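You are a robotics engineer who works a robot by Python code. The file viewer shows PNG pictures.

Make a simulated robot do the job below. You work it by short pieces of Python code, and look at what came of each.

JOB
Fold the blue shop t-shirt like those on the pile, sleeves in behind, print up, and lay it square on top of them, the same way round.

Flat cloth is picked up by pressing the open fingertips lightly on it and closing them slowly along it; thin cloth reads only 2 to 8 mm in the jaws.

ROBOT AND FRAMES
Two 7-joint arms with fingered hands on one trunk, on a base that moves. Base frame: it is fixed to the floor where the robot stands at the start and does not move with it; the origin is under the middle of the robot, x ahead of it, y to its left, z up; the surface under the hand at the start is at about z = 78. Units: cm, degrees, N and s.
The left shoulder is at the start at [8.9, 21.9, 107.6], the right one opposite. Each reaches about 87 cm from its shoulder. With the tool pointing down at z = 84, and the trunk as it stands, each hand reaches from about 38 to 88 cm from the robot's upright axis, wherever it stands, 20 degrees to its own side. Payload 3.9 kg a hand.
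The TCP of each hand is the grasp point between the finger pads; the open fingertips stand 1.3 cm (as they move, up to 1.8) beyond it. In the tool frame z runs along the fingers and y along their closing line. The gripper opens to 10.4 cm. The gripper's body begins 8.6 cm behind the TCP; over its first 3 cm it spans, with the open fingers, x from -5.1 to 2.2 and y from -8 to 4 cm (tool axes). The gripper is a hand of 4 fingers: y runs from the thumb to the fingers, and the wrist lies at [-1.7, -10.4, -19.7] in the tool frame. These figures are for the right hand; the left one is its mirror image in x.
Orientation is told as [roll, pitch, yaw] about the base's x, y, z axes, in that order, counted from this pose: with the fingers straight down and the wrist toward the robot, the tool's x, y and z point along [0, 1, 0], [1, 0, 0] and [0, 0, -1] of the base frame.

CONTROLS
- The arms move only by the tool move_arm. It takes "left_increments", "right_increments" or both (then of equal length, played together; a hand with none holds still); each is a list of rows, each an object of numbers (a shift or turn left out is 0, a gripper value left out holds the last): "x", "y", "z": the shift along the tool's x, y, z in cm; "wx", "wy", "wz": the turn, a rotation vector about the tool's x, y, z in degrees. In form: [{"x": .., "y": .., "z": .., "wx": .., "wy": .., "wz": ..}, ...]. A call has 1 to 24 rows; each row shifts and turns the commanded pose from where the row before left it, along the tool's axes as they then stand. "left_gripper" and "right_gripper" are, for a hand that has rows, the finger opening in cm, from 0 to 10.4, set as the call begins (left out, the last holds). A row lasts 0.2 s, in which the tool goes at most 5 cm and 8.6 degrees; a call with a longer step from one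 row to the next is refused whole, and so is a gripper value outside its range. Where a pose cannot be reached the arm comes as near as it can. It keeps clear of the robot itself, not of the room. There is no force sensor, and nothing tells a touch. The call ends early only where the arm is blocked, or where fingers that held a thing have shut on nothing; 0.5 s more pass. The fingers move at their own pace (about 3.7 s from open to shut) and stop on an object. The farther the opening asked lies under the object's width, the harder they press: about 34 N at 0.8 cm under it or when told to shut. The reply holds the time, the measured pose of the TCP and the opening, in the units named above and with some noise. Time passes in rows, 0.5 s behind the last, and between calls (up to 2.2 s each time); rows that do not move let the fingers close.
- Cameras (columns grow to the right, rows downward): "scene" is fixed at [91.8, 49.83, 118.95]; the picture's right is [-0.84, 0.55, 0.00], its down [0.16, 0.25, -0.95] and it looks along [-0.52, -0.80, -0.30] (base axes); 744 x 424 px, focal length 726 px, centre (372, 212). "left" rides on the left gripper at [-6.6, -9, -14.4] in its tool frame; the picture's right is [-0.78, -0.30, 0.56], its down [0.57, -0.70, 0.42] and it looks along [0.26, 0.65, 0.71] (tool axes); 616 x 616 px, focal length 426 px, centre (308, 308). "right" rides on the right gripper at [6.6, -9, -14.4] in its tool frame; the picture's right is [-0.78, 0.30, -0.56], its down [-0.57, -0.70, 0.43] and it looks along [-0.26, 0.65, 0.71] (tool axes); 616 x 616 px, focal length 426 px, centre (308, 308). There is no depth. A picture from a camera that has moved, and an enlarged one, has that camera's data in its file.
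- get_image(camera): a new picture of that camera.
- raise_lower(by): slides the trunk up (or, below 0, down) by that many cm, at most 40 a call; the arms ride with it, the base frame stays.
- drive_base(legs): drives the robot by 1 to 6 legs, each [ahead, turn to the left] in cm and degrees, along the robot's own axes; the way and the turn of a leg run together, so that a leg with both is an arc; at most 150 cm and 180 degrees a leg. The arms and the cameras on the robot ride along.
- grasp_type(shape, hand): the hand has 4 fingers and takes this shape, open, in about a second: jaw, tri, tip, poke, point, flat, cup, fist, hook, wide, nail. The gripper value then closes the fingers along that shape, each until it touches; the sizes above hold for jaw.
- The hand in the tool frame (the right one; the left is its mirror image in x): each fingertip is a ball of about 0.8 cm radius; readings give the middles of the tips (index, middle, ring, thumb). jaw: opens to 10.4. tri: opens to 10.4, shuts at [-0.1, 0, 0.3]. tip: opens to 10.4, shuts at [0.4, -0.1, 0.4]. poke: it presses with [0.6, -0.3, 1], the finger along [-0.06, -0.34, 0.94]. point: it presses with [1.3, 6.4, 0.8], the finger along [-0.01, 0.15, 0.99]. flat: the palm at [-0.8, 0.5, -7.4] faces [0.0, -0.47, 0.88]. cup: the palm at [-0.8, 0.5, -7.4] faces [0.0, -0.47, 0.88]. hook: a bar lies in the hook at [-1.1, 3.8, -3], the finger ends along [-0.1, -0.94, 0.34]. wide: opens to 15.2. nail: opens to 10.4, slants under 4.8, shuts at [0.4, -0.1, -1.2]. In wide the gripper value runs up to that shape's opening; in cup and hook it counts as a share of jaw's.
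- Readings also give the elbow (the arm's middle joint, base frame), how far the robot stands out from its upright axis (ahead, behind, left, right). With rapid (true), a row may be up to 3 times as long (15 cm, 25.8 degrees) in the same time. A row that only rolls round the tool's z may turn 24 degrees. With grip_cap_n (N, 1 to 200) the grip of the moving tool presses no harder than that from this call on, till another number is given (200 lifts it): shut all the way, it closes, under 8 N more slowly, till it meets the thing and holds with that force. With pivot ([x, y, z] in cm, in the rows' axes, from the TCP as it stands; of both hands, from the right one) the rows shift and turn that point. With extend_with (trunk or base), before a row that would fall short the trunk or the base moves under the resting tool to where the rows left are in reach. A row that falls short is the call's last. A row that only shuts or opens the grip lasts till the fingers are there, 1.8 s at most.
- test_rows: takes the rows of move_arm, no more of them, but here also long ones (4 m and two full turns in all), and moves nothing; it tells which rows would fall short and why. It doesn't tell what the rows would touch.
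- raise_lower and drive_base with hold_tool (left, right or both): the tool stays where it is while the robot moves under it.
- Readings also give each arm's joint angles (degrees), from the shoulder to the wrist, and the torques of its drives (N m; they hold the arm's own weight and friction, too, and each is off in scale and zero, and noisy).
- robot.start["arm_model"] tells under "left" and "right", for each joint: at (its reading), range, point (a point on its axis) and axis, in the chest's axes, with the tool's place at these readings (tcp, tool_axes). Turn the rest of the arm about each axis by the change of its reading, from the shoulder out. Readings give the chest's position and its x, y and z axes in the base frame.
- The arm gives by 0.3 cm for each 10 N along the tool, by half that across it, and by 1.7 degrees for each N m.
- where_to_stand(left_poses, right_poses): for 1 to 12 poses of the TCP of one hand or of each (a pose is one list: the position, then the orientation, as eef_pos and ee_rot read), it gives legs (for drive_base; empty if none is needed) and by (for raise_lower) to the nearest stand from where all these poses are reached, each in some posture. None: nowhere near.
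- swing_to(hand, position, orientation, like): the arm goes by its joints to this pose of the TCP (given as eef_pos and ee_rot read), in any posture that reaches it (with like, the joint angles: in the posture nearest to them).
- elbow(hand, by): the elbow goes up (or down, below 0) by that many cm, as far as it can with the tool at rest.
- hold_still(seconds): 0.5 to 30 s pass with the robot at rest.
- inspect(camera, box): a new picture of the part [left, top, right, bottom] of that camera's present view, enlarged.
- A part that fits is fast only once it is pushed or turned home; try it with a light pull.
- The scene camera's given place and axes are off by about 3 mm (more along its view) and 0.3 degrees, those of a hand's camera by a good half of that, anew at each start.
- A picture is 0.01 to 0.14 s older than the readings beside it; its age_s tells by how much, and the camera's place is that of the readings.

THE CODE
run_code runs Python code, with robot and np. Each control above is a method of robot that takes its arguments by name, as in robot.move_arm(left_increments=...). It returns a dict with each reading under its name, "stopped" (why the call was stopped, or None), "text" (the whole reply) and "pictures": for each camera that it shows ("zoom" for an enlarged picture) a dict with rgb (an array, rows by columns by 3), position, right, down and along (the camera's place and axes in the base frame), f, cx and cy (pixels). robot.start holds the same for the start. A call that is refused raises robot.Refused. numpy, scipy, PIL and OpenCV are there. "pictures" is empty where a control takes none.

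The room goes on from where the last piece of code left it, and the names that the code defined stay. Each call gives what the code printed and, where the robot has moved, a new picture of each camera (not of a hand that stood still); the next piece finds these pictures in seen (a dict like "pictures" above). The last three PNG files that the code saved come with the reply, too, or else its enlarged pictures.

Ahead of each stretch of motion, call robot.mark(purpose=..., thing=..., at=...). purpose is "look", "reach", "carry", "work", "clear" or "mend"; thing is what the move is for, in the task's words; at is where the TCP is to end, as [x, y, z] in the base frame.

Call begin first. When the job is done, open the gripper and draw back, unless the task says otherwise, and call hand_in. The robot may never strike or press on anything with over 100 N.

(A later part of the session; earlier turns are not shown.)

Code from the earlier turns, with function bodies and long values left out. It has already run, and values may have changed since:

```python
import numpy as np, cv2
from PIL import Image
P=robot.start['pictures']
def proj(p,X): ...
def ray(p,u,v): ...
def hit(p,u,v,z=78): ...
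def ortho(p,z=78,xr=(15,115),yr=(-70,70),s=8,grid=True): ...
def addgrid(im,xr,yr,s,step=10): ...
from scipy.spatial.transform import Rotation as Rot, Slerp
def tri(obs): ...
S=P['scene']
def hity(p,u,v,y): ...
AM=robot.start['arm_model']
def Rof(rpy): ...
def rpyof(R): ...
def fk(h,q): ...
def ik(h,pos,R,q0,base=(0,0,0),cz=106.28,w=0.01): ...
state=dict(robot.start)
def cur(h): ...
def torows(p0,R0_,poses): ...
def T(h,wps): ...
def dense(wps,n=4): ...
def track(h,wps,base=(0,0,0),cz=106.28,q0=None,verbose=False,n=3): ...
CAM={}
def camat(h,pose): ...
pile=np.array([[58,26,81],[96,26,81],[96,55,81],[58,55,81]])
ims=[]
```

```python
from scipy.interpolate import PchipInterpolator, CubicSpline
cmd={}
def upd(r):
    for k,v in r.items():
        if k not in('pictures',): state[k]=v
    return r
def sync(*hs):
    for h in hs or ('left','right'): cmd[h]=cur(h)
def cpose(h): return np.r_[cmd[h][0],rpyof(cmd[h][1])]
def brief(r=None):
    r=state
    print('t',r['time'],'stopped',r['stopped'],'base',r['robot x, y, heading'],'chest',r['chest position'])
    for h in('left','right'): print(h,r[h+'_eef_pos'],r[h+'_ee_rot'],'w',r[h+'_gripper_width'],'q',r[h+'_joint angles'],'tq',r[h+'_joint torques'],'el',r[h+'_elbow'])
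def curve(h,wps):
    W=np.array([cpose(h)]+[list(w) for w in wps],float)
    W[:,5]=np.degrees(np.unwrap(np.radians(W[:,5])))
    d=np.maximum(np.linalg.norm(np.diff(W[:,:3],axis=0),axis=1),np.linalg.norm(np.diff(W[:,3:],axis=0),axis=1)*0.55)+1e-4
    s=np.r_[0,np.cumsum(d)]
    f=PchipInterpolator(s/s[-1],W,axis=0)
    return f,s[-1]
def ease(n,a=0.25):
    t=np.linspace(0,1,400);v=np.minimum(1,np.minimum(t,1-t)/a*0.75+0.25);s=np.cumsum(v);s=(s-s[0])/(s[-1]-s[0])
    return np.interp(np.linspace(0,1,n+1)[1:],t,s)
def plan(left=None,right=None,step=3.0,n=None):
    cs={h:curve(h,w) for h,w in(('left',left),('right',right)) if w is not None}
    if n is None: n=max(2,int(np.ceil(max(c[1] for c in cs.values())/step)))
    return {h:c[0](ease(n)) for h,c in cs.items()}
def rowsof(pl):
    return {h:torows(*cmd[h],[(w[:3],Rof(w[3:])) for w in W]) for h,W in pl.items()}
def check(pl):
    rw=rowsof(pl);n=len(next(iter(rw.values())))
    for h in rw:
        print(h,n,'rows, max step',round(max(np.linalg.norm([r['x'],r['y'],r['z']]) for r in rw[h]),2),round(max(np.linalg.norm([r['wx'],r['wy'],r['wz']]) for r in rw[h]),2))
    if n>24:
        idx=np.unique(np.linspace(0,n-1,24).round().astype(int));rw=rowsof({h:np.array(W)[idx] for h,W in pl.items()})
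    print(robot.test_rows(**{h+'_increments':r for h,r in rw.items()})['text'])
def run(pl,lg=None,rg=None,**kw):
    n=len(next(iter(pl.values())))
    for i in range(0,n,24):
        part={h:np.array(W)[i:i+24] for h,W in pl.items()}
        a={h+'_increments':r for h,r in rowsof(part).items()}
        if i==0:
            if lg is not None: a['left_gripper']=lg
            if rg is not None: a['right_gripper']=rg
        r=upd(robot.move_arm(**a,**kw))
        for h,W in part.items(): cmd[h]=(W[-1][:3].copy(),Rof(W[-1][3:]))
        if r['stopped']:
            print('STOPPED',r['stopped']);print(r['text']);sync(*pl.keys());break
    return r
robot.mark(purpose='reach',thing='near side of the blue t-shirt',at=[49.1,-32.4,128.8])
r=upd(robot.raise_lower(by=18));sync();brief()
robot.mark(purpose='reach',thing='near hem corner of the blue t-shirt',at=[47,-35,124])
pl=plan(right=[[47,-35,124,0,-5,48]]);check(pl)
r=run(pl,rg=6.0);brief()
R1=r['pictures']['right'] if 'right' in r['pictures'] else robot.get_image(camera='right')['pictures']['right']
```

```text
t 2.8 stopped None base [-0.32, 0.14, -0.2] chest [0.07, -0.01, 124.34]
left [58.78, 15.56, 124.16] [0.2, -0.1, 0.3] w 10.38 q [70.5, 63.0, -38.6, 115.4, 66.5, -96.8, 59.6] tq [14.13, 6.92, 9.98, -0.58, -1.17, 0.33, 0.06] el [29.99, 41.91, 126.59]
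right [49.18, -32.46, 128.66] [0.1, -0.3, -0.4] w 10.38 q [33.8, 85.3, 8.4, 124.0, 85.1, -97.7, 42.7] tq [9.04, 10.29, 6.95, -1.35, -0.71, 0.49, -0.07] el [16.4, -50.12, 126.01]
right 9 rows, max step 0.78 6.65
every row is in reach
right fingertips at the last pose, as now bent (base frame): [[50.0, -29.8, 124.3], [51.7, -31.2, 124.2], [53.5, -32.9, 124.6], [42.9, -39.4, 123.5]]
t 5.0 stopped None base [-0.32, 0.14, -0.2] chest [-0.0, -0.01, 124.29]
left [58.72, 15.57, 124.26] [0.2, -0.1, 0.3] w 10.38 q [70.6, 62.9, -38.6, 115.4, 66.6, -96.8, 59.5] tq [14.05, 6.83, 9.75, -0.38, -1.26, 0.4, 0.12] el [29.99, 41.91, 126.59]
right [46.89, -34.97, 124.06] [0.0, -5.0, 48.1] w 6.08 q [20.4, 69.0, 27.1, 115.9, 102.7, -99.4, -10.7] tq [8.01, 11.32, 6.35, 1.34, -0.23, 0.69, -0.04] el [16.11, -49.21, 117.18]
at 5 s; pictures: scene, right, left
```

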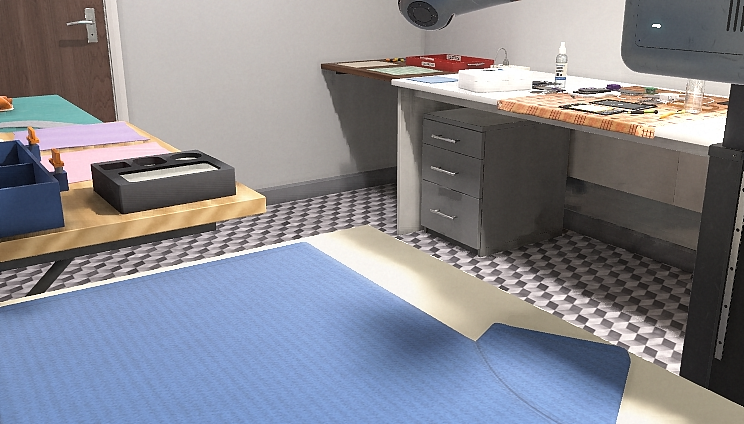

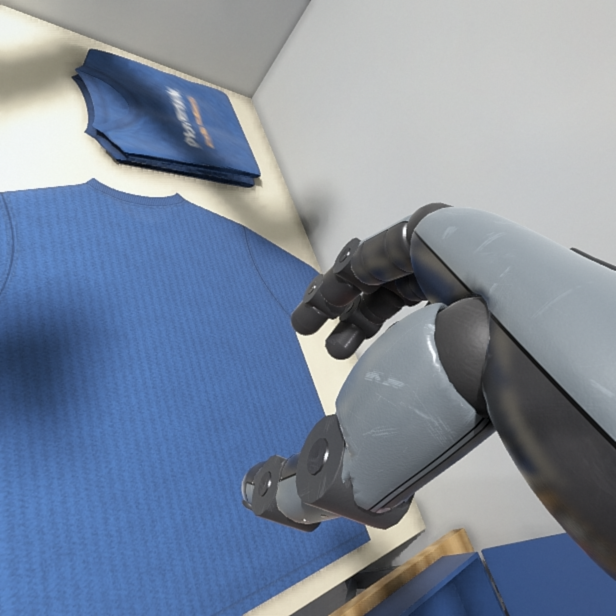

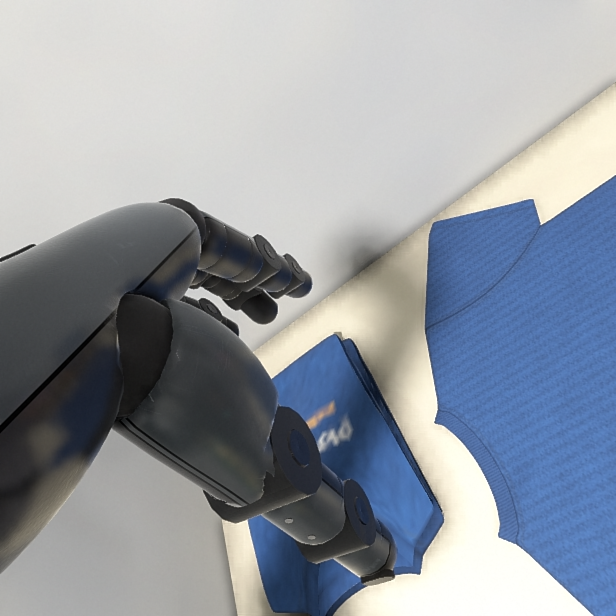

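```python
R1=seen['right'];L1=seen['left']
zr=robot.inspect(camera='right',box=[65,15,270,220])['pictures']['zoom']
zl=robot.inspect(camera='left',box=[230,320,526,616])['pictures']['zoom']
Image.fromarray(cv2.resize(zr['rgb'],None,fx=2,fy=2,interpolation=cv2.INTER_CUBIC)).save('z1.png')
Image.fromarray(cv2.resize(zl['rgb'],None,fx=2,fy=2,interpolation=cv2.INTER_CUBIC)).save('z2.png')
kw=dict(xr=(50,105),yr=(15,65),s=14)
Image.fromarray(np.hstack([ortho(zr,z=81,**kw),ortho(zl,z=81,**kw)])).save('z3.png')
```

```text
at 5 s; pictures: z1.png, z2.png, z3.png
```

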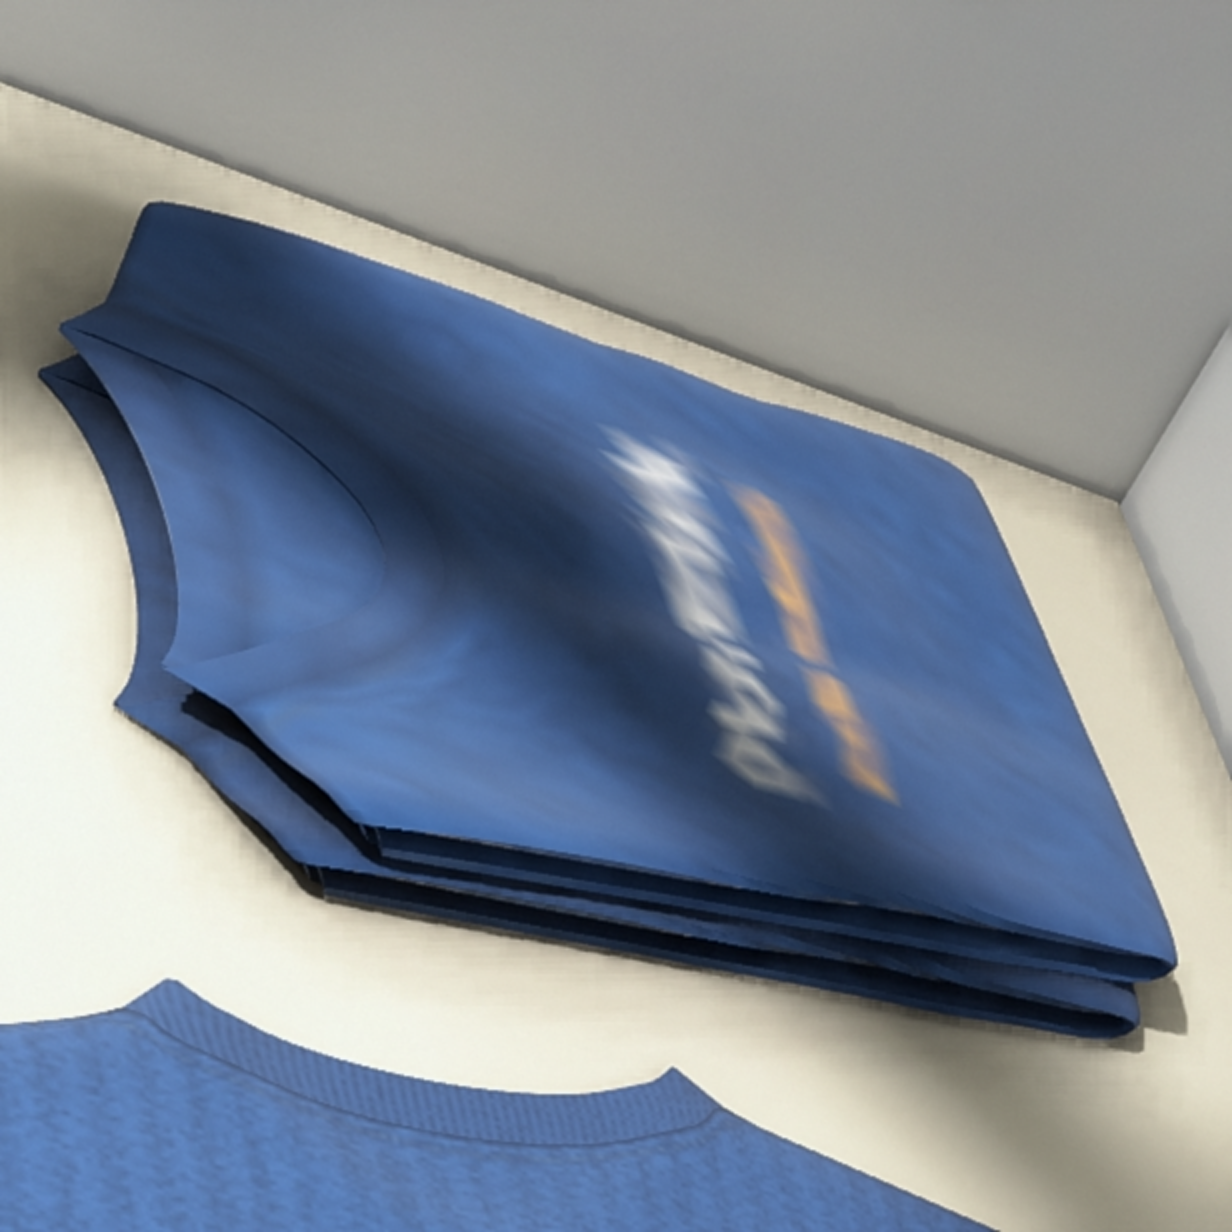

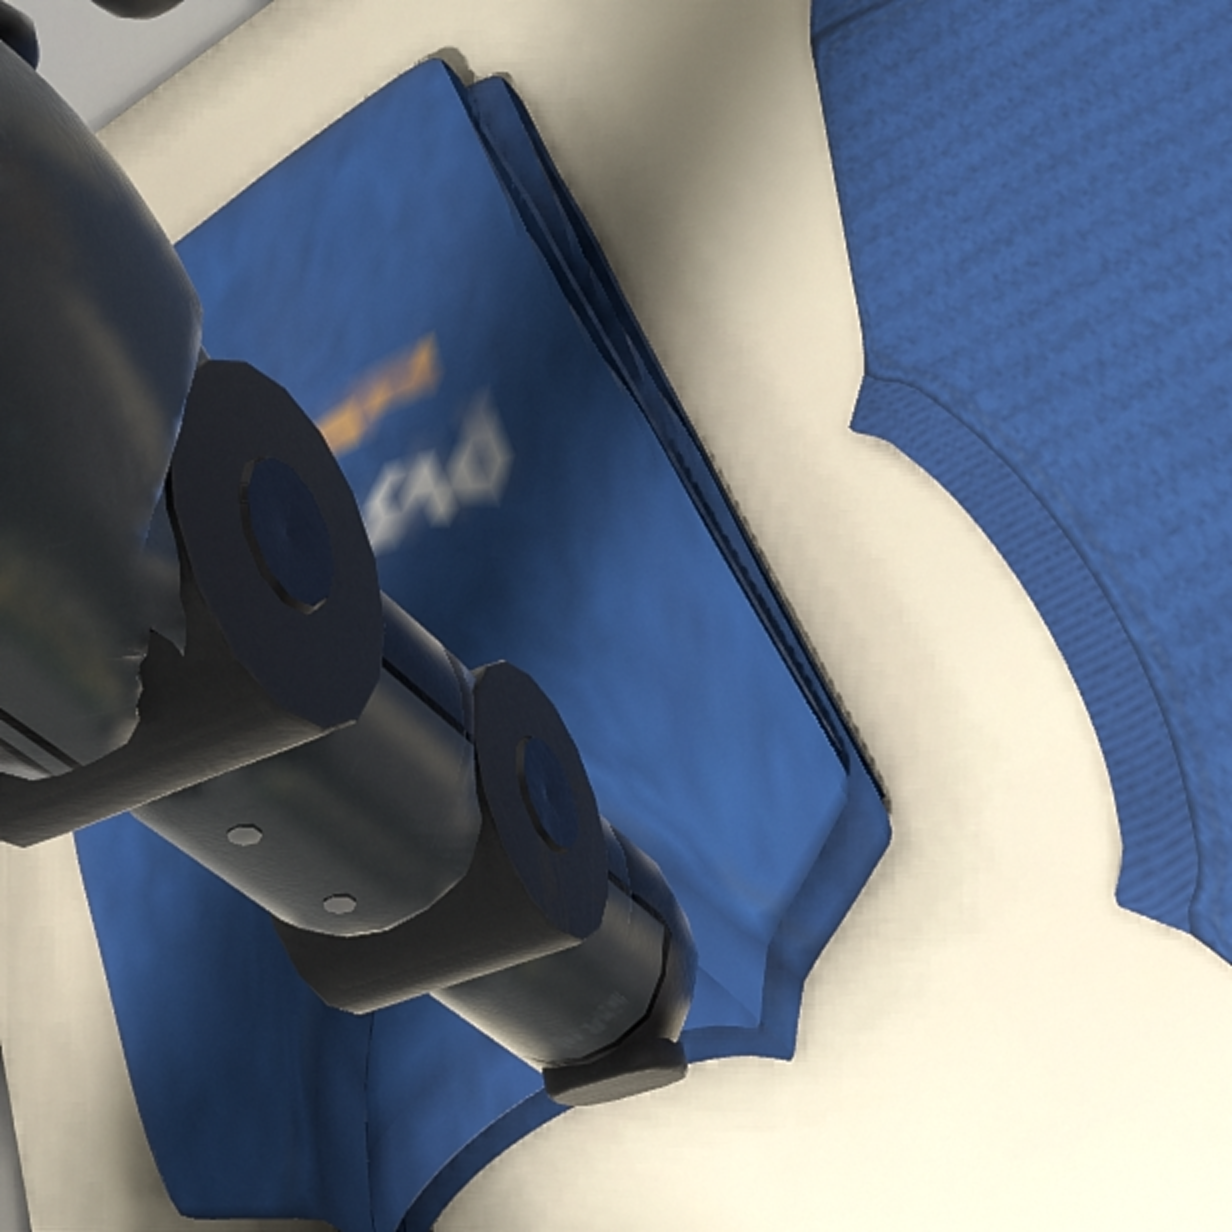

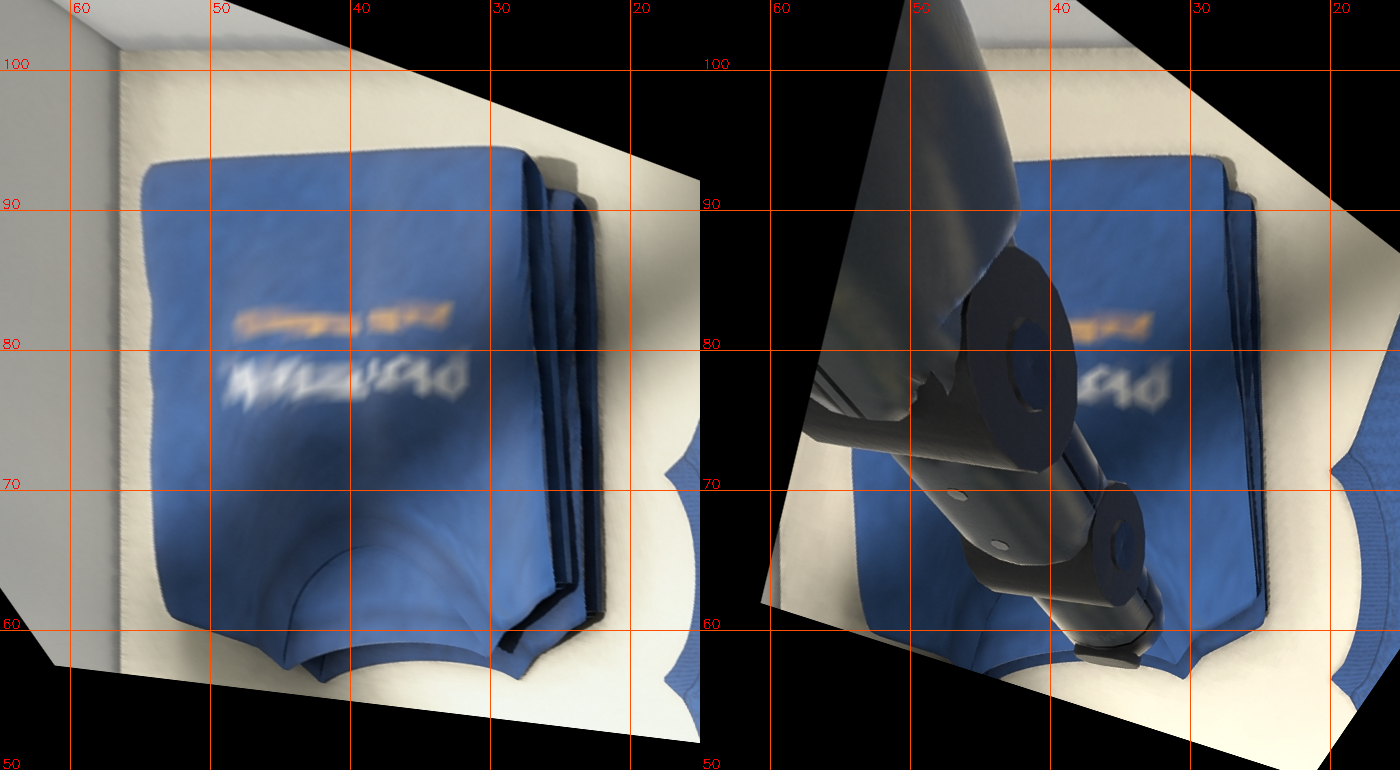

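```python
h2=lambda z,u,v:(z,u/2,v/2)
print('top far right',tri([h2(zr,1175,962),h2(zl,440,60)]))
print('top shoulder right',tri([h2(zr,360,823),h2(zl,845,795)]))
print('top collar right',tri([h2(zr,165,662),h2(zl,760,1026)]))
print('top shoulder left',tri([h2(zr,150,204),h2(zl,182,1213)]))
print('low collar right',tri([h2(zr,116,707),h2(zl,793,1058)]))
print('flat collar near',tri([h2(zr,172,979),h2(zl,1117,905)]))
print('flat collar far',tri([h2(zr,672,1067),h2(zl,850,427)]))
for nm,c in (('R1',R1),('L1',L1),('L0',P['left'])): print(nm,proj(c,[91.8,49.83,118.95]))
kw=dict(xr=(20,110),yr=(-60,30),s=10)
Image.fromarray(ortho(R1,z=78.1,**kw)).save('z1.png')
Image.fromarray(ortho(seen['scene'],z=78.1,**kw)).save('z2.png')
```

```text
top far right (array([93.86663367, 27.72957039, 80.85738203]), [0.36644952634150424, 0.36644952634148803])
top shoulder right (array([62.41864253, 25.41838643, 81.04480219]), [0.5428591755059972, 0.5428591755060058])
top collar right (array([58.004875  , 31.01257298, 80.55505299]), [0.41153814671991606, 0.4115381467199206])
top shoulder left (array([60.33140884, 52.20107438, 81.45394773]), [0.522905865108524, 0.5229058651085313])
low collar right (array([57.21473482, 31.32818324, 78.18305545]), [0.408006817602079, 0.408006817602094])
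flat collar near (array([57.17058863, 20.36811736, 78.28162948]), [0.3965878570853309, 0.3965878570853245])
flat collar far (array([72.79561089, 20.56585242, 77.9381768 ]), [0.25025280980461073, 0.2502528098046086])
R1 (array([316.81149714, -54.00099845]), np.float64(80.92663499999998))
L1 (array([ 38.63791006, 326.03729841]), np.float64(52.27413500000001))
L0 (array([-157.38899218,  249.61417062]), np.float64(39.44723599999999))
at 5 s; pictures: z1.png, z2.png
```

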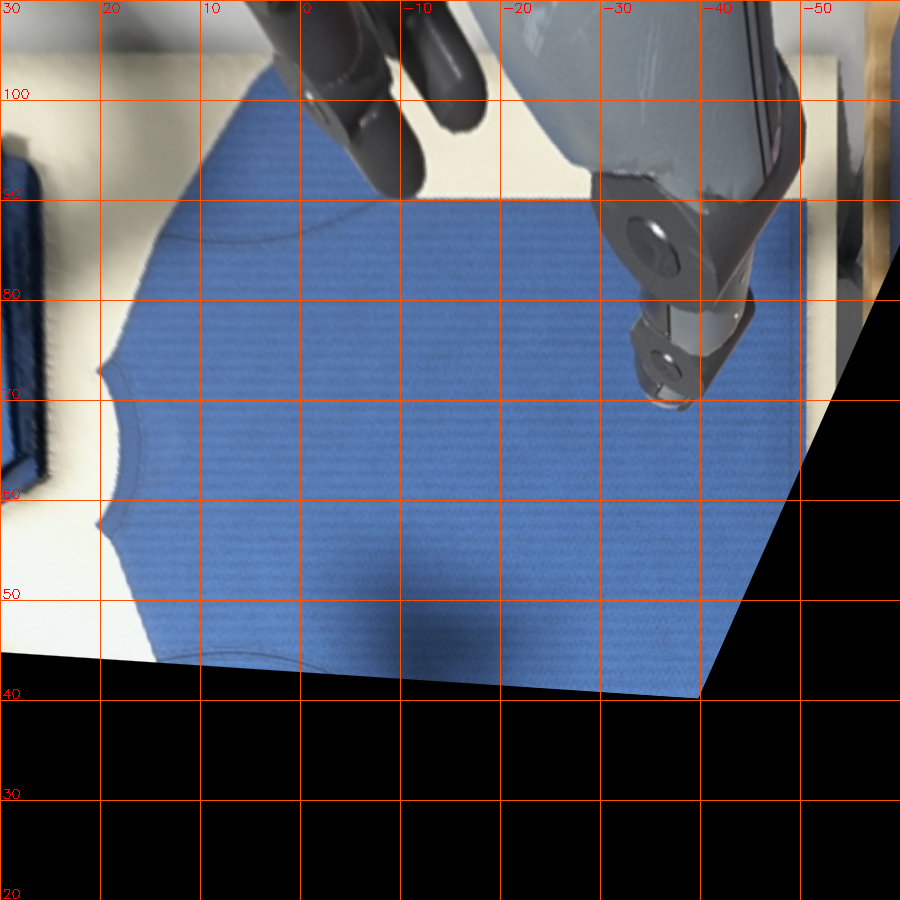

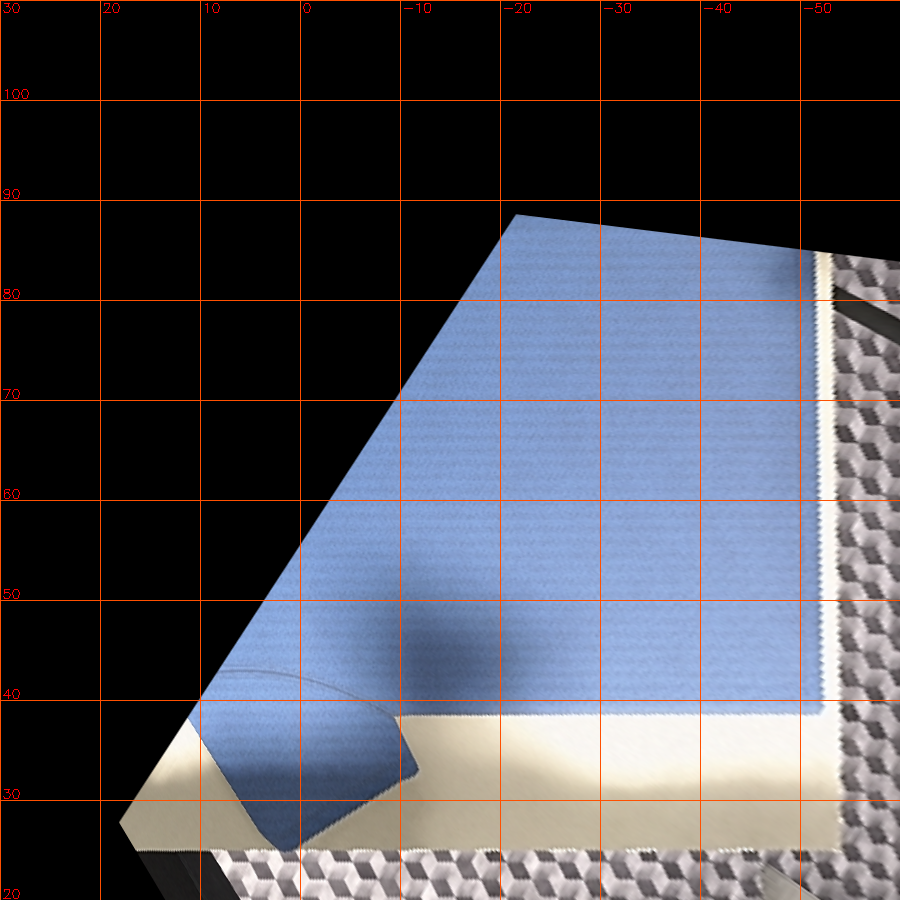

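```python
print(state['right_fingertips'])
Lh=[31.0,-1.2,83,0,0,-55];Rh=[41.7,-45.8,83,0,0,85]
pl=plan(left=[[47,8,98,0,0,-30],[34,0.5,87,0,0,-52],Lh],right=[[43,-43,100,0,0,75],Rh],step=3.2)
check(pl)
print(T('left',[[55,13,112,0,0,-12],[47,8,98,0,0,-30],[34,0.5,87,0,0,-52],Lh,[31,-1.2,79.5,0,0,-55],[33,-1.2,87,0,0,-55],[38,-1.2,93,0,0,-55],[45,-1.2,97,0,0,-55],[52,-1.2,98,0,0,-50],[58,-1.2,96,0,0,-50],[65,-1.2,92,0,0,-45],[71,-1.2,84,0,0,-40],[72,-1.2,81,0,0,-40]]))
print(T('right',[[43,-43,100,0,0,75],Rh,[41.7,-45.8,79.5,0,0,85],[45,-44,86,0,0,85],[52,-44,89,0,0,85],[58,-44,86,0,0,85],[61,-44,81,0,0,85]]))
track('left',[cpose('left'),[47,8,98,0,0,-30],[34,0.5,87,0,0,-52],Lh,[38,-1.2,93,0,0,-55],[52,-1.2,98,0,0,-50],[72,-1.2,81,0,0,-40]],cz=124.3,verbose=True)
track('right',[cpose('right'),[43,-43,100,0,0,75],Rh,[52,-44,89,0,0,85],[61,-44,81,0,0,85]],cz=124.3,verbose=True);
```

```text
[[1.06, 3.77, 0.38], [-1.17, 3.74, 0.39], [-3.31, 3.83, 0.02], [0.03, -3.92, 0.32]]
left 17 rows, max step 4.0 5.12
right 17 rows, max step 3.11 3.64
every row is in reach
left fingertips at the last pose, as now bent (base frame): [[33.3, -6.7, 82.9], [35.2, -5.5, 82.8], [37.2, -4.1, 83.2], [27.5, 3.7, 83.1]]
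right fingertips at the last pose, as now bent (base frame): [[41.0, -41.8, 82.7], [43.1, -42.0, 82.7], [45.3, -42.2, 83.1], [41.3, -49.6, 82.8]]
every row is in reach
left fingertips at the last pose, as now bent (base frame): [[75.7, -6.0, 80.7], [77.3, -4.3, 80.6], [78.8, -2.4, 81.0], [67.4, 2.6, 80.9]]
right hand would fall short: row 7 (row 7: the arm is stretched; short by 3.5 cm and 0.0 degrees; the last pose is in reach with the trunk moved by -10.0 cm; with extend_with the robot looks for a place from which the rows are in reach)
right fingertips at the last pose, as now bent (base frame): [[60.4, -40.1, 80.6], [62.5, -40.3, 80.6], [64.7, -40.5, 81.0], [60.7, -47.9, 80.7]]
[ 47.   8.  98.   0.   0. -30.] (np.float64(0.0), array([ 37.,  65., -55., 138.,  37., -66.,  51.]), array([ 23.,  46., 115.]), array([ 39.,  15., 118.]))
[ 34.   0.  87.   0.   0. -52.] (np.float64(0.0), array([ 26.,  55., -76., 138.,  13., -58.,  42.]), array([ 20.,  43., 108.]), array([ 29.,  10., 107.]))
[ 31.  -1.  83.   0.   0. -55.] (np.float64(0.0), array([ 23.,  50., -81., 133.,   5., -55.,  41.]), array([ 18.,  42., 106.]), array([ 26.,   8., 103.]))
[ 38.  -1.  93.   0.   0. -55.] (np.float64(0.0), array([ 37.,  54., -70., 139.,  30., -62.,  38.]), array([ 24.,  42., 111.]), array([ 33.,   8., 113.]))
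[ 52.  -1.  98.   0.   0. -50.] (np.float64(0.0), array([ 52.,  48., -61., 120.,  51., -61.,  30.]), array([ 30.,  39., 115.]), array([ 47.,   8., 118.]))
[ 72.  -1.  81.   0.   0. -40.] (np.float64(0.1), array([ 62.,  12., -66.,  41.,  66., -36.,  -1.]), array([ 34.,  20., 112.]), array([ 65.,   7., 101.]))
[ 43. -43. 100.   0.   0.  75.] (np.float64(0.0), array([  -2.,   55.,   23.,  107.,   95., -102.,  -61.]), array([  9., -47., 109.]), array([ 42., -54., 120.]))
[ 42. -46.  83.   0.   0.  85.] (np.float64(0.0), array([ -1.,  49.,   9.,  88.,  86., -95., -90.]), array([  9., -44., 106.]), array([ 42., -56., 103.]))
[ 52. -44.  89.   0.   0.  85.] (np.float64(0.0), array([  21.,   49.,    2.,   74.,   84., -100.,  -85.]), array([ 19., -43., 108.]), array([ 53., -55., 109.]))
[ 61. -44.  81.   0.   0.  85.] (np.float64(2.1), array([  52.,   40.,  -23.,   21.,   86.,  -86., -109.]), array([ 32., -36., 114.]), array([ 60., -53., 102.]))
at 5 s; pictures: scene
```

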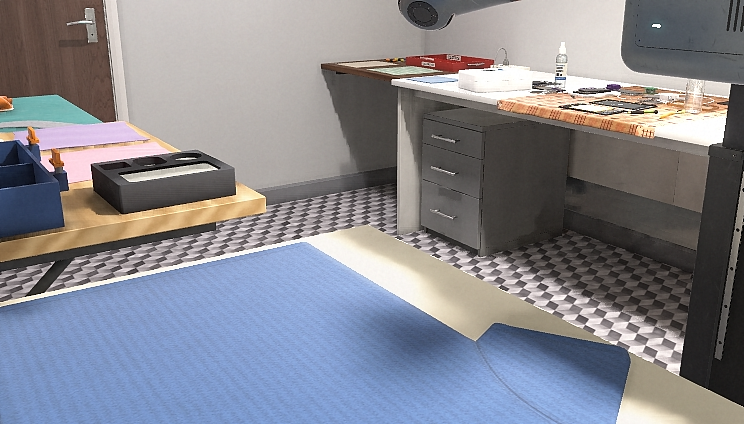

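```python
Lh=[31.0,-1.2,82.5,0,0,-55];Rh=[41.7,-45.8,82.5,0,0,75]
robot.mark(purpose='reach',thing='near sleeve and near hem corner of the blue t-shirt',at=Lh[:3])
pl=plan(left=[[47,8,98,0,0,-30],[34,0.5,87,0,0,-52],Lh],right=[[43,-43,100,0,0,68],Rh],step=3.0)
r=run(pl,lg=5.5,rg=5.5);brief()
print(state['left_fingertips'],state['right_fingertips'])
def tips(h):
    p,R=cur(h);return p+np.array(state[h+'_fingertips'])@R.T
print(tips('left').round(1),tips('right').round(1))
```

```text
t 9.0 stopped None base [-0.32, 0.14, -0.2] chest [0.02, -0.01, 124.25]
left [30.9, -1.22, 82.67] [-0.2, -0.1, -54.9] w 5.49 q [21.8, 50.1, -80.8, 132.9, 4.6, -54.7, 41.1] tq [5.95, 3.42, 5.16, 7.22, -1.16, 0.65, 0.16] el [17.79, 42.01, 105.51]
right [41.72, -45.7, 82.56] [-0.3, -0.2, 74.9] w 5.42 q [-5.4, 48.4, 11.3, 91.4, 85.5, -88.9, -82.0] tq [6.11, 12.92, 6.61, 5.17, 0.08, 0.06, -0.08] el [7.4, -44.4, 105.29]
[[-1.04, 3.52, 0.4], [1.14, 3.59, 0.45], [3.35, 3.57, 0.03], [-0.01, -3.61, 0.25]] [[1.07, 3.46, 0.37], [-1.09, 3.45, 0.42], [-3.3, 3.53, 0.06], [-0.01, -3.6, 0.3]]
[[32.1 -4.7 82.3]
 [33.9 -3.5 82.2]
 [35.7 -2.2 82.6]
 [28.8  1.7 82.4]] [[ 41.6 -42.1  82.2]
 [ 43.7 -42.7  82.2]
 [ 45.8 -43.2  82.5]
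 [ 40.8 -49.2  82.2]]
at 9 s; pictures: scene, right, left
```

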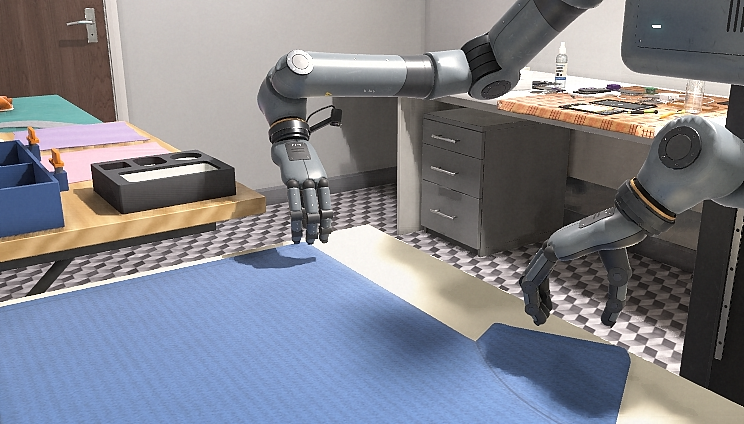

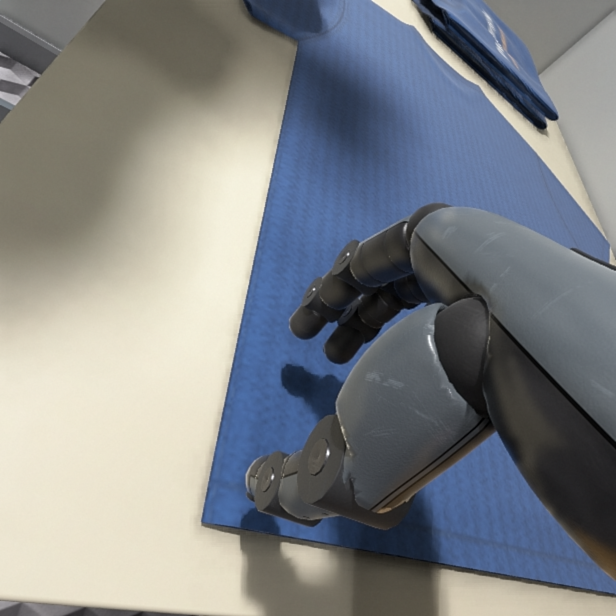

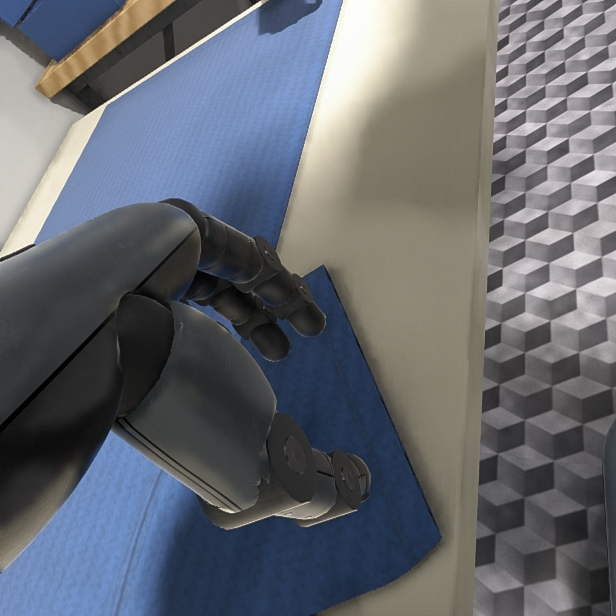

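```python
L2=seen['left'];R2=seen['right']
def dots(im,pts,xr,yr,s,col=(0,255,0)):
    for p in pts: cv2.circle(im,(int((yr[1]-p[1])*s),int((xr[1]-p[0])*s)),int(0.8*s),col,1)
    return im
a=dots(ortho(L2,z=78.2,xr=(20,50),yr=(-18,12),s=22),tips('left'),(20,50),(-18,12),22)
b=dots(ortho(R2,z=78.2,xr=(30,60),yr=(-58,-28),s=22),tips('right'),(30,60),(-58,-28),22)
Image.fromarray(np.hstack([a,b])).save('z1.png')
Image.fromarray(np.hstack([ortho(L2,z=0,xr=(0,60),yr=(-70,20),s=7),ortho(L2,z=25,xr=(0,60),yr=(-70,20),s=7)])).save('z2.png')
print('hem corner',tri([(R2,202,524),(S,304,242)]),hit(R2,202,524,78.2))
print('sleeve low',tri([(L2,325,265),(S,494,323)]),hit(L2,325,265,78.2))
print('sleeve tip',tri([(L2,442,538),(S,630,351)]),hit(L2,442,538,78.2))
for z in (0,15,25,35): print(z,hit(L2,603,480,z).round(1))
```

```text
hem corner (array([ 39.81954588, -50.55831478,  78.69105925]), [0.17849814259019056, 0.17849814259019745]) [ 40.17215449 -50.5923196   78.2       ]
sleeve low (array([ 34.65880367, -10.13228728,  79.13604066]), [0.02459834539010565, 0.024598345390107513]) [ 35.38102764 -10.75372851  78.2       ]
sleeve tip (array([26.27579773,  3.21150399, 78.92652641]), [0.23372244482855375, 0.23372244482855847]) [26.64594401  3.04147438 78.2       ]
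0 [24.6 -9.8  0. ]
15 [24.  -7.9 15. ]
25 [23.5 -6.7 25. ]
35 [23.1 -5.4 35. ]
at 9 s; pictures: z1.png, z2.png
```

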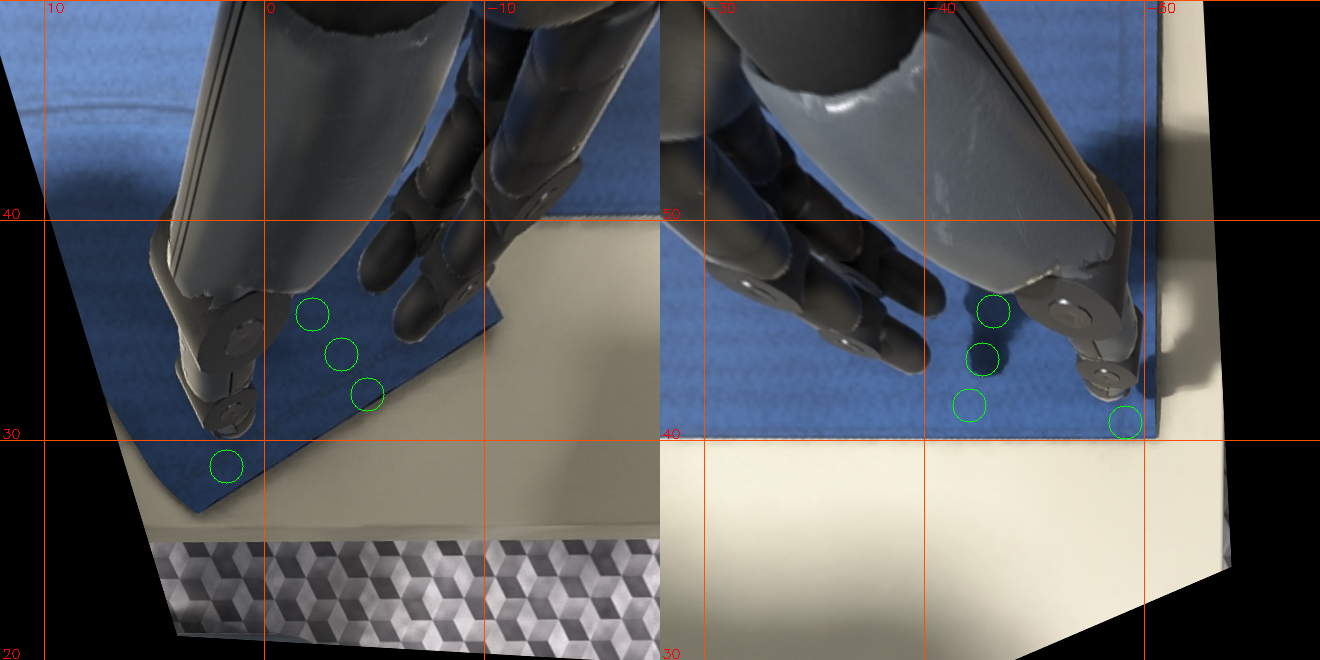

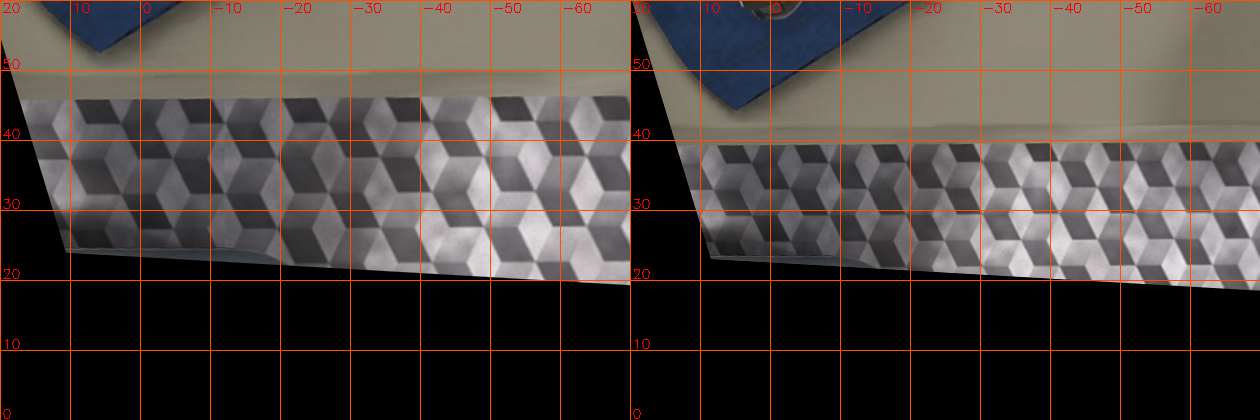

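```python
def jac(h,q):
    m=AM[h];R=np.eye(3);t=np.zeros(3);A=[];Pn=[]
    for i in range(7):
        a=np.array(m['axis'][i]);a/=np.linalg.norm(a);p=np.array(m['point'][i])
        Pn.append(R@p+t);A.append(R@a)
        Ri=Rot.from_rotvec(a*np.radians(q[i]-m['at'][i])).as_matrix()
        t=R@(p-Ri@p)+t;R=R@Ri
    tcp=R@np.array(m['tcp'])+t
    return np.array([np.cross(a,(tcp-p)/100) for a,p in zip(A,Pn)])
def force(h,tq0):
    J=jac(h,state[h+'_joint angles']);d=np.array(state[h+'_joint torques'])-np.array(tq0)
    return -np.linalg.lstsq(J,d,rcond=None)[0]
robot.mark(purpose='reach',thing='near sleeve and near hem corner of the blue t-shirt',at=[31.7,-0.8,79.5])
Lp=np.array([31.7,-0.8,80.3,0,0,-55]);Rp=np.array([42.3,-45.4,80.3,0,0,75])
r=run(plan(left=[Lp],right=[Rp],n=4));brief()
tq0={h:state[h+'_joint torques'] for h in('left','right')}
done={'left':False,'right':False}
for i in range(4):
    pl={h:[cpose(h)-[0,0,0.4,0,0,0]] for h in done if not done[h]}
    if not pl: break
    r=run(pl)
    for h in pl:
        F=force(h,tq0[h]);print(h,'cmd z',cpose(h)[2].round(2),state[h+'_eef_pos'],state[h+'_ee_rot'],'F',F.round(1),'w',state[h+'_gripper_width'],state[h+'_fingertips'])
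        if F[2]>4: done[h]=True
```

```text
t 10.1 stopped None base [-0.32, 0.14, -0.2] chest [0.04, -0.03, 124.25]
left [31.6, -0.83, 80.42] [-0.2, -0.1, -54.9] w 5.49 q [20.9, 49.6, -80.8, 128.9, 4.0, -51.1, 40.6] tq [6.04, 2.4, 5.29, 6.88, -1.14, 0.68, 0.13] el [17.5, 41.79, 105.2]
right [42.31, -45.25, 80.38] [-0.2, -0.2, 74.9] w 5.42 q [-3.6, 47.0, 8.8, 88.1, 83.9, -87.1, -83.7] tq [6.81, 12.34, 6.51, 5.92, 0.03, 0.11, -0.04] el [8.3, -43.79, 104.7]
left cmd z 79.9 [31.63, -0.8, 79.99] [-0.2, 0.0, -54.9] F [0.2 0.  0.1] w 5.49 [[-1.04, 3.52, 0.4], [1.14, 3.59, 0.45], [3.35, 3.57, 0.03], [-0.01, -3.61, 0.25]]
right cmd z 79.9 [42.32, -45.26, 79.96] [-0.3, -0.2, 74.9] F [-0.5  0.1  0.8] w 5.42 [[1.07, 3.46, 0.37], [-1.09, 3.45, 0.42], [-3.3, 3.53, 0.06], [-0.01, -3.6, 0.3]]
left cmd z 79.5 [31.59, -0.82, 79.73] [-0.2, -0.1, -54.9] F [-0.2  0.4  0.5] w 5.49 [[-1.04, 3.52, 0.4], [1.14, 3.59, 0.45], [3.35, 3.57, 0.03], [-0.01, -3.61, 0.25]]
right cmd z 79.5 [42.31, -45.26, 79.65] [-0.4, -0.2, 74.9] F [-1.3 -0.   4.2] w 5.42 [[1.07, 3.46, 0.37], [-1.09, 3.45, 0.42], [-3.3, 3.53, 0.06], [-0.01, -3.6, 0.3]]
left cmd z 79.1 [31.59, -0.86, 79.38] [-0.2, -0.2, -54.9] F [ 0.8 -1.6  1.7] w 5.49 [[-1.04, 3.52, 0.4], [1.04, 3.54, 0.38], [3.35, 3.57, 0.03], [-0.01, -3.61, 0.25]]
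left cmd z 78.7 [31.61, -0.89, 79.34] [-0.2, -0.4, -54.9] F [ 1.6 -4.2  6.8] w 5.52 [[-1.04, 3.52, 0.4], [1.04, 3.54, 0.38], [3.35, 3.57, 0.03], [0.01, -3.65, 0.3]]
at 13 s; pictures: scene, right, left
```

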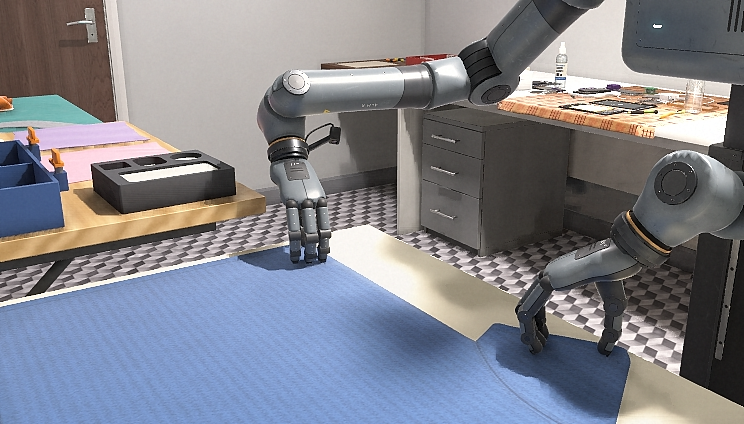

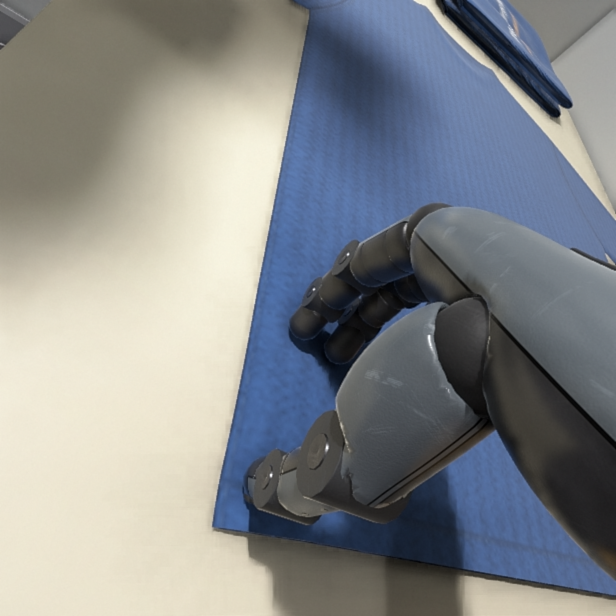

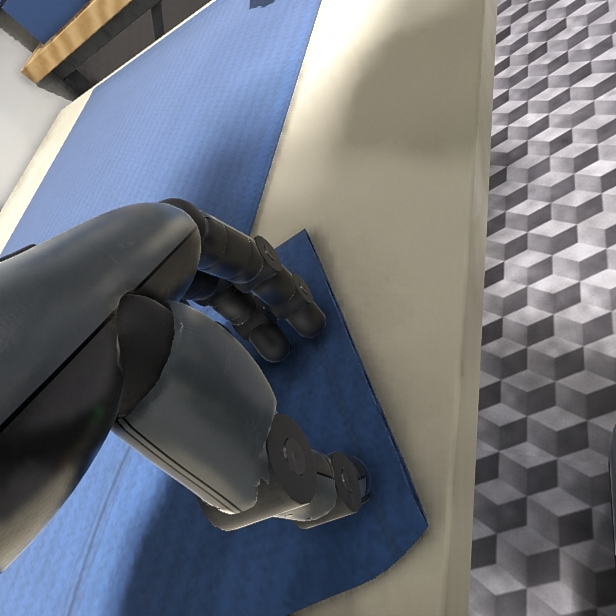

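```python
robot.mark(purpose='work',thing='pinch near sleeve and near hem corner of the blue t-shirt',at=[31.7,-0.8,78.8])
def closing(h,shift,z,n=12,nmove=10):
    p=cpose(h);R=cmd[h][1];out=[]
    for i in range(n):
        w=p.copy();w[:3]+=R[:,1]*shift*min(1,(i+1)/nmove);w[2]=z;out.append(w)
    return out
r=run({'left':closing('left',0,78.8),'right':closing('right',1.6,79.1)},lg=0,rg=0);brief()
for h in('left','right'): print(force(h,tq0[h]).round(1),state[h+'_fingertips'])
```

```text
t 15.5 stopped None base [-0.32, 0.14, -0.2] chest [-0.15, 0.01, 124.25]
left [31.59, -0.94, 79.41] [-0.2, -0.4, -55.0] w 0.0 q [20.2, 48.7, -80.9, 126.8, 3.1, -49.5, 40.4] tq [4.02, 5.65, 2.76, 3.16, -0.23, -0.57, 0.01] el [17.19, 41.5, 104.81]
right [42.73, -43.75, 79.65] [-0.6, -0.3, 74.8] w 0.93 q [-3.3, 45.7, 7.3, 88.9, 82.6, -85.6, -82.9] tq [4.42, 9.64, 4.14, 4.3, -0.31, 0.2, -0.14] el [8.39, -43.28, 104.21]
[ 1.  -3.6  7.4] [[-0.73, 0.51, 0.41], [1.09, 0.4, 0.37], [2.93, 0.07, 0.15], [0.14, -1.47, 0.27]]
[-1.1 -1.4  9. ] [[0.78, 1.41, 0.38], [-1.09, 1.33, 0.42], [-2.96, 0.77, -0.03], [0.34, -0.17, -0.18]]
at 16 s; pictures: scene, right, left
```

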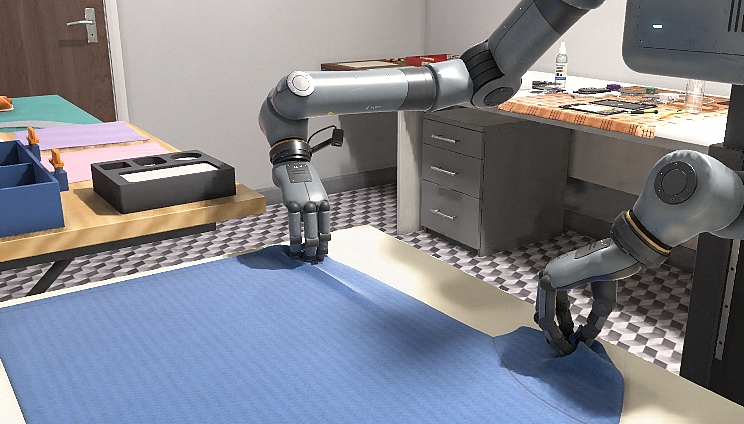

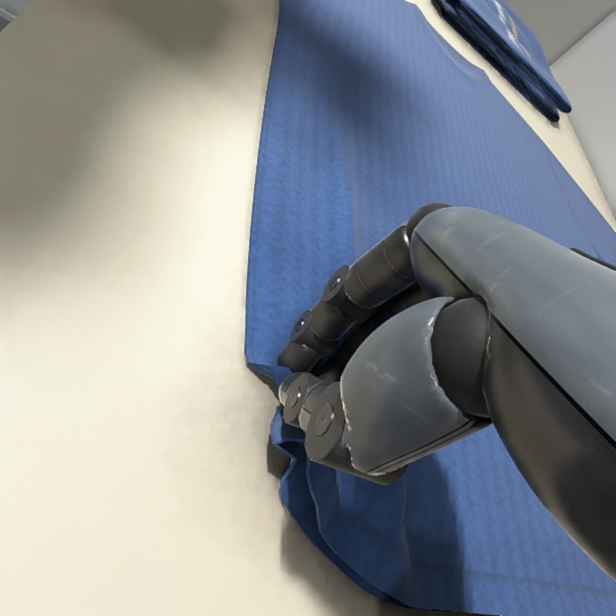

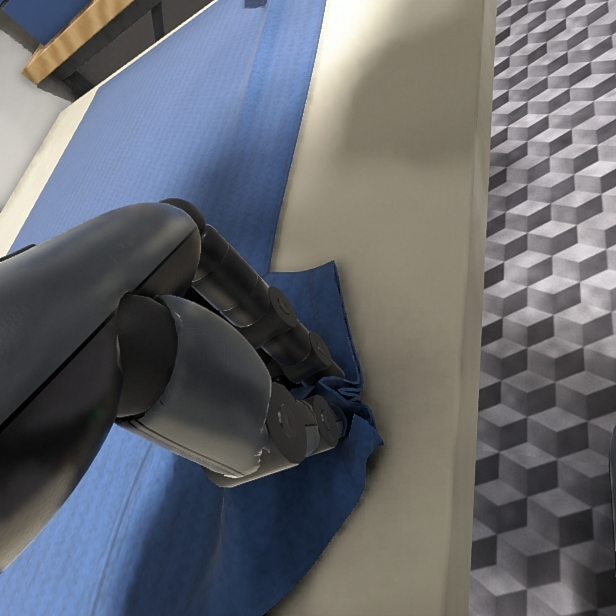

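```python
def Z(cam,box): return robot.inspect(camera=cam,box=box)['pictures']['zoom']
a=Z('left',[260,320,420,480]);b=Z('right',[200,330,400,530])
Image.fromarray(np.hstack([a['rgb'],b['rgb']])).save('z1.png')
Image.fromarray(np.hstack([ortho(seen['scene'],z=78.5,xr=(20,100),yr=(-60,20),s=8),ortho(seen['right'],z=78.4,xr=(20,100),yr=(-60,20),s=8)])).save('z2.png')
def arc(x0,x1,z0,z1,H,n=7):
    th=np.linspace(0,np.pi,n+1)[1:]
    return [( (x0+x1)/2-(x1-x0)/2*np.cos(t), z0+(z1-z0)*t/np.pi+H*np.sin(t)) for t in th]
La=[[x,-1.6,z,0,0,-55+15*(i+1)/7] for i,(x,z) in enumerate(arc(31.7,70.5,79.4,81.5,15.5))]
Ra=[[x,-43.5,z,0,0,75-25*(i+1)/7] for i,(x,z) in enumerate(arc(42.7,60,79.6,81.3,6.5))]
print(np.round(La,1),np.round(Ra,1))
print(T('left',La));print(T('right',Ra))
```

```text
[[ 33.6  -1.6  86.4   0.    0.  -52.9]
 [ 39.   -1.6  92.1   0.    0.  -50.7]
 [ 46.8  -1.6  95.4   0.    0.  -48.6]
 [ 55.4  -1.6  95.7   0.    0.  -46.4]
 [ 63.2  -1.6  93.    0.    0.  -44.3]
 [ 68.6  -1.6  87.9   0.    0.  -42.1]
 [ 70.5  -1.6  81.5   0.    0.  -40. ]] [[ 43.6 -43.5  82.7   0.    0.   71.4]
 [ 46.  -43.5  85.2   0.    0.   67.9]
 [ 49.4 -43.5  86.7   0.    0.   64.3]
 [ 53.3 -43.5  86.9   0.    0.   60.7]
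 [ 56.7 -43.5  85.9   0.    0.   57.1]
 [ 59.1 -43.5  83.9   0.    0.   53.6]
 [ 60.  -43.5  81.3   0.    0.   50. ]]
every row is in reach
left fingertips at the last pose, as now bent (base frame): [[70.4, -2.3, 80.6], [71.6, -1.0, 80.6], [72.4, 0.7, 80.9], [69.6, -0.6, 80.7]]
every row is in reach
right fingertips at the last pose, as now bent (base frame): [[60.3, -41.9, 80.2], [61.7, -43.1, 80.2], [62.7, -44.8, 80.6], [59.6, -43.4, 80.8]]
at 16 s; pictures: scene, z1.png, z2.png
```

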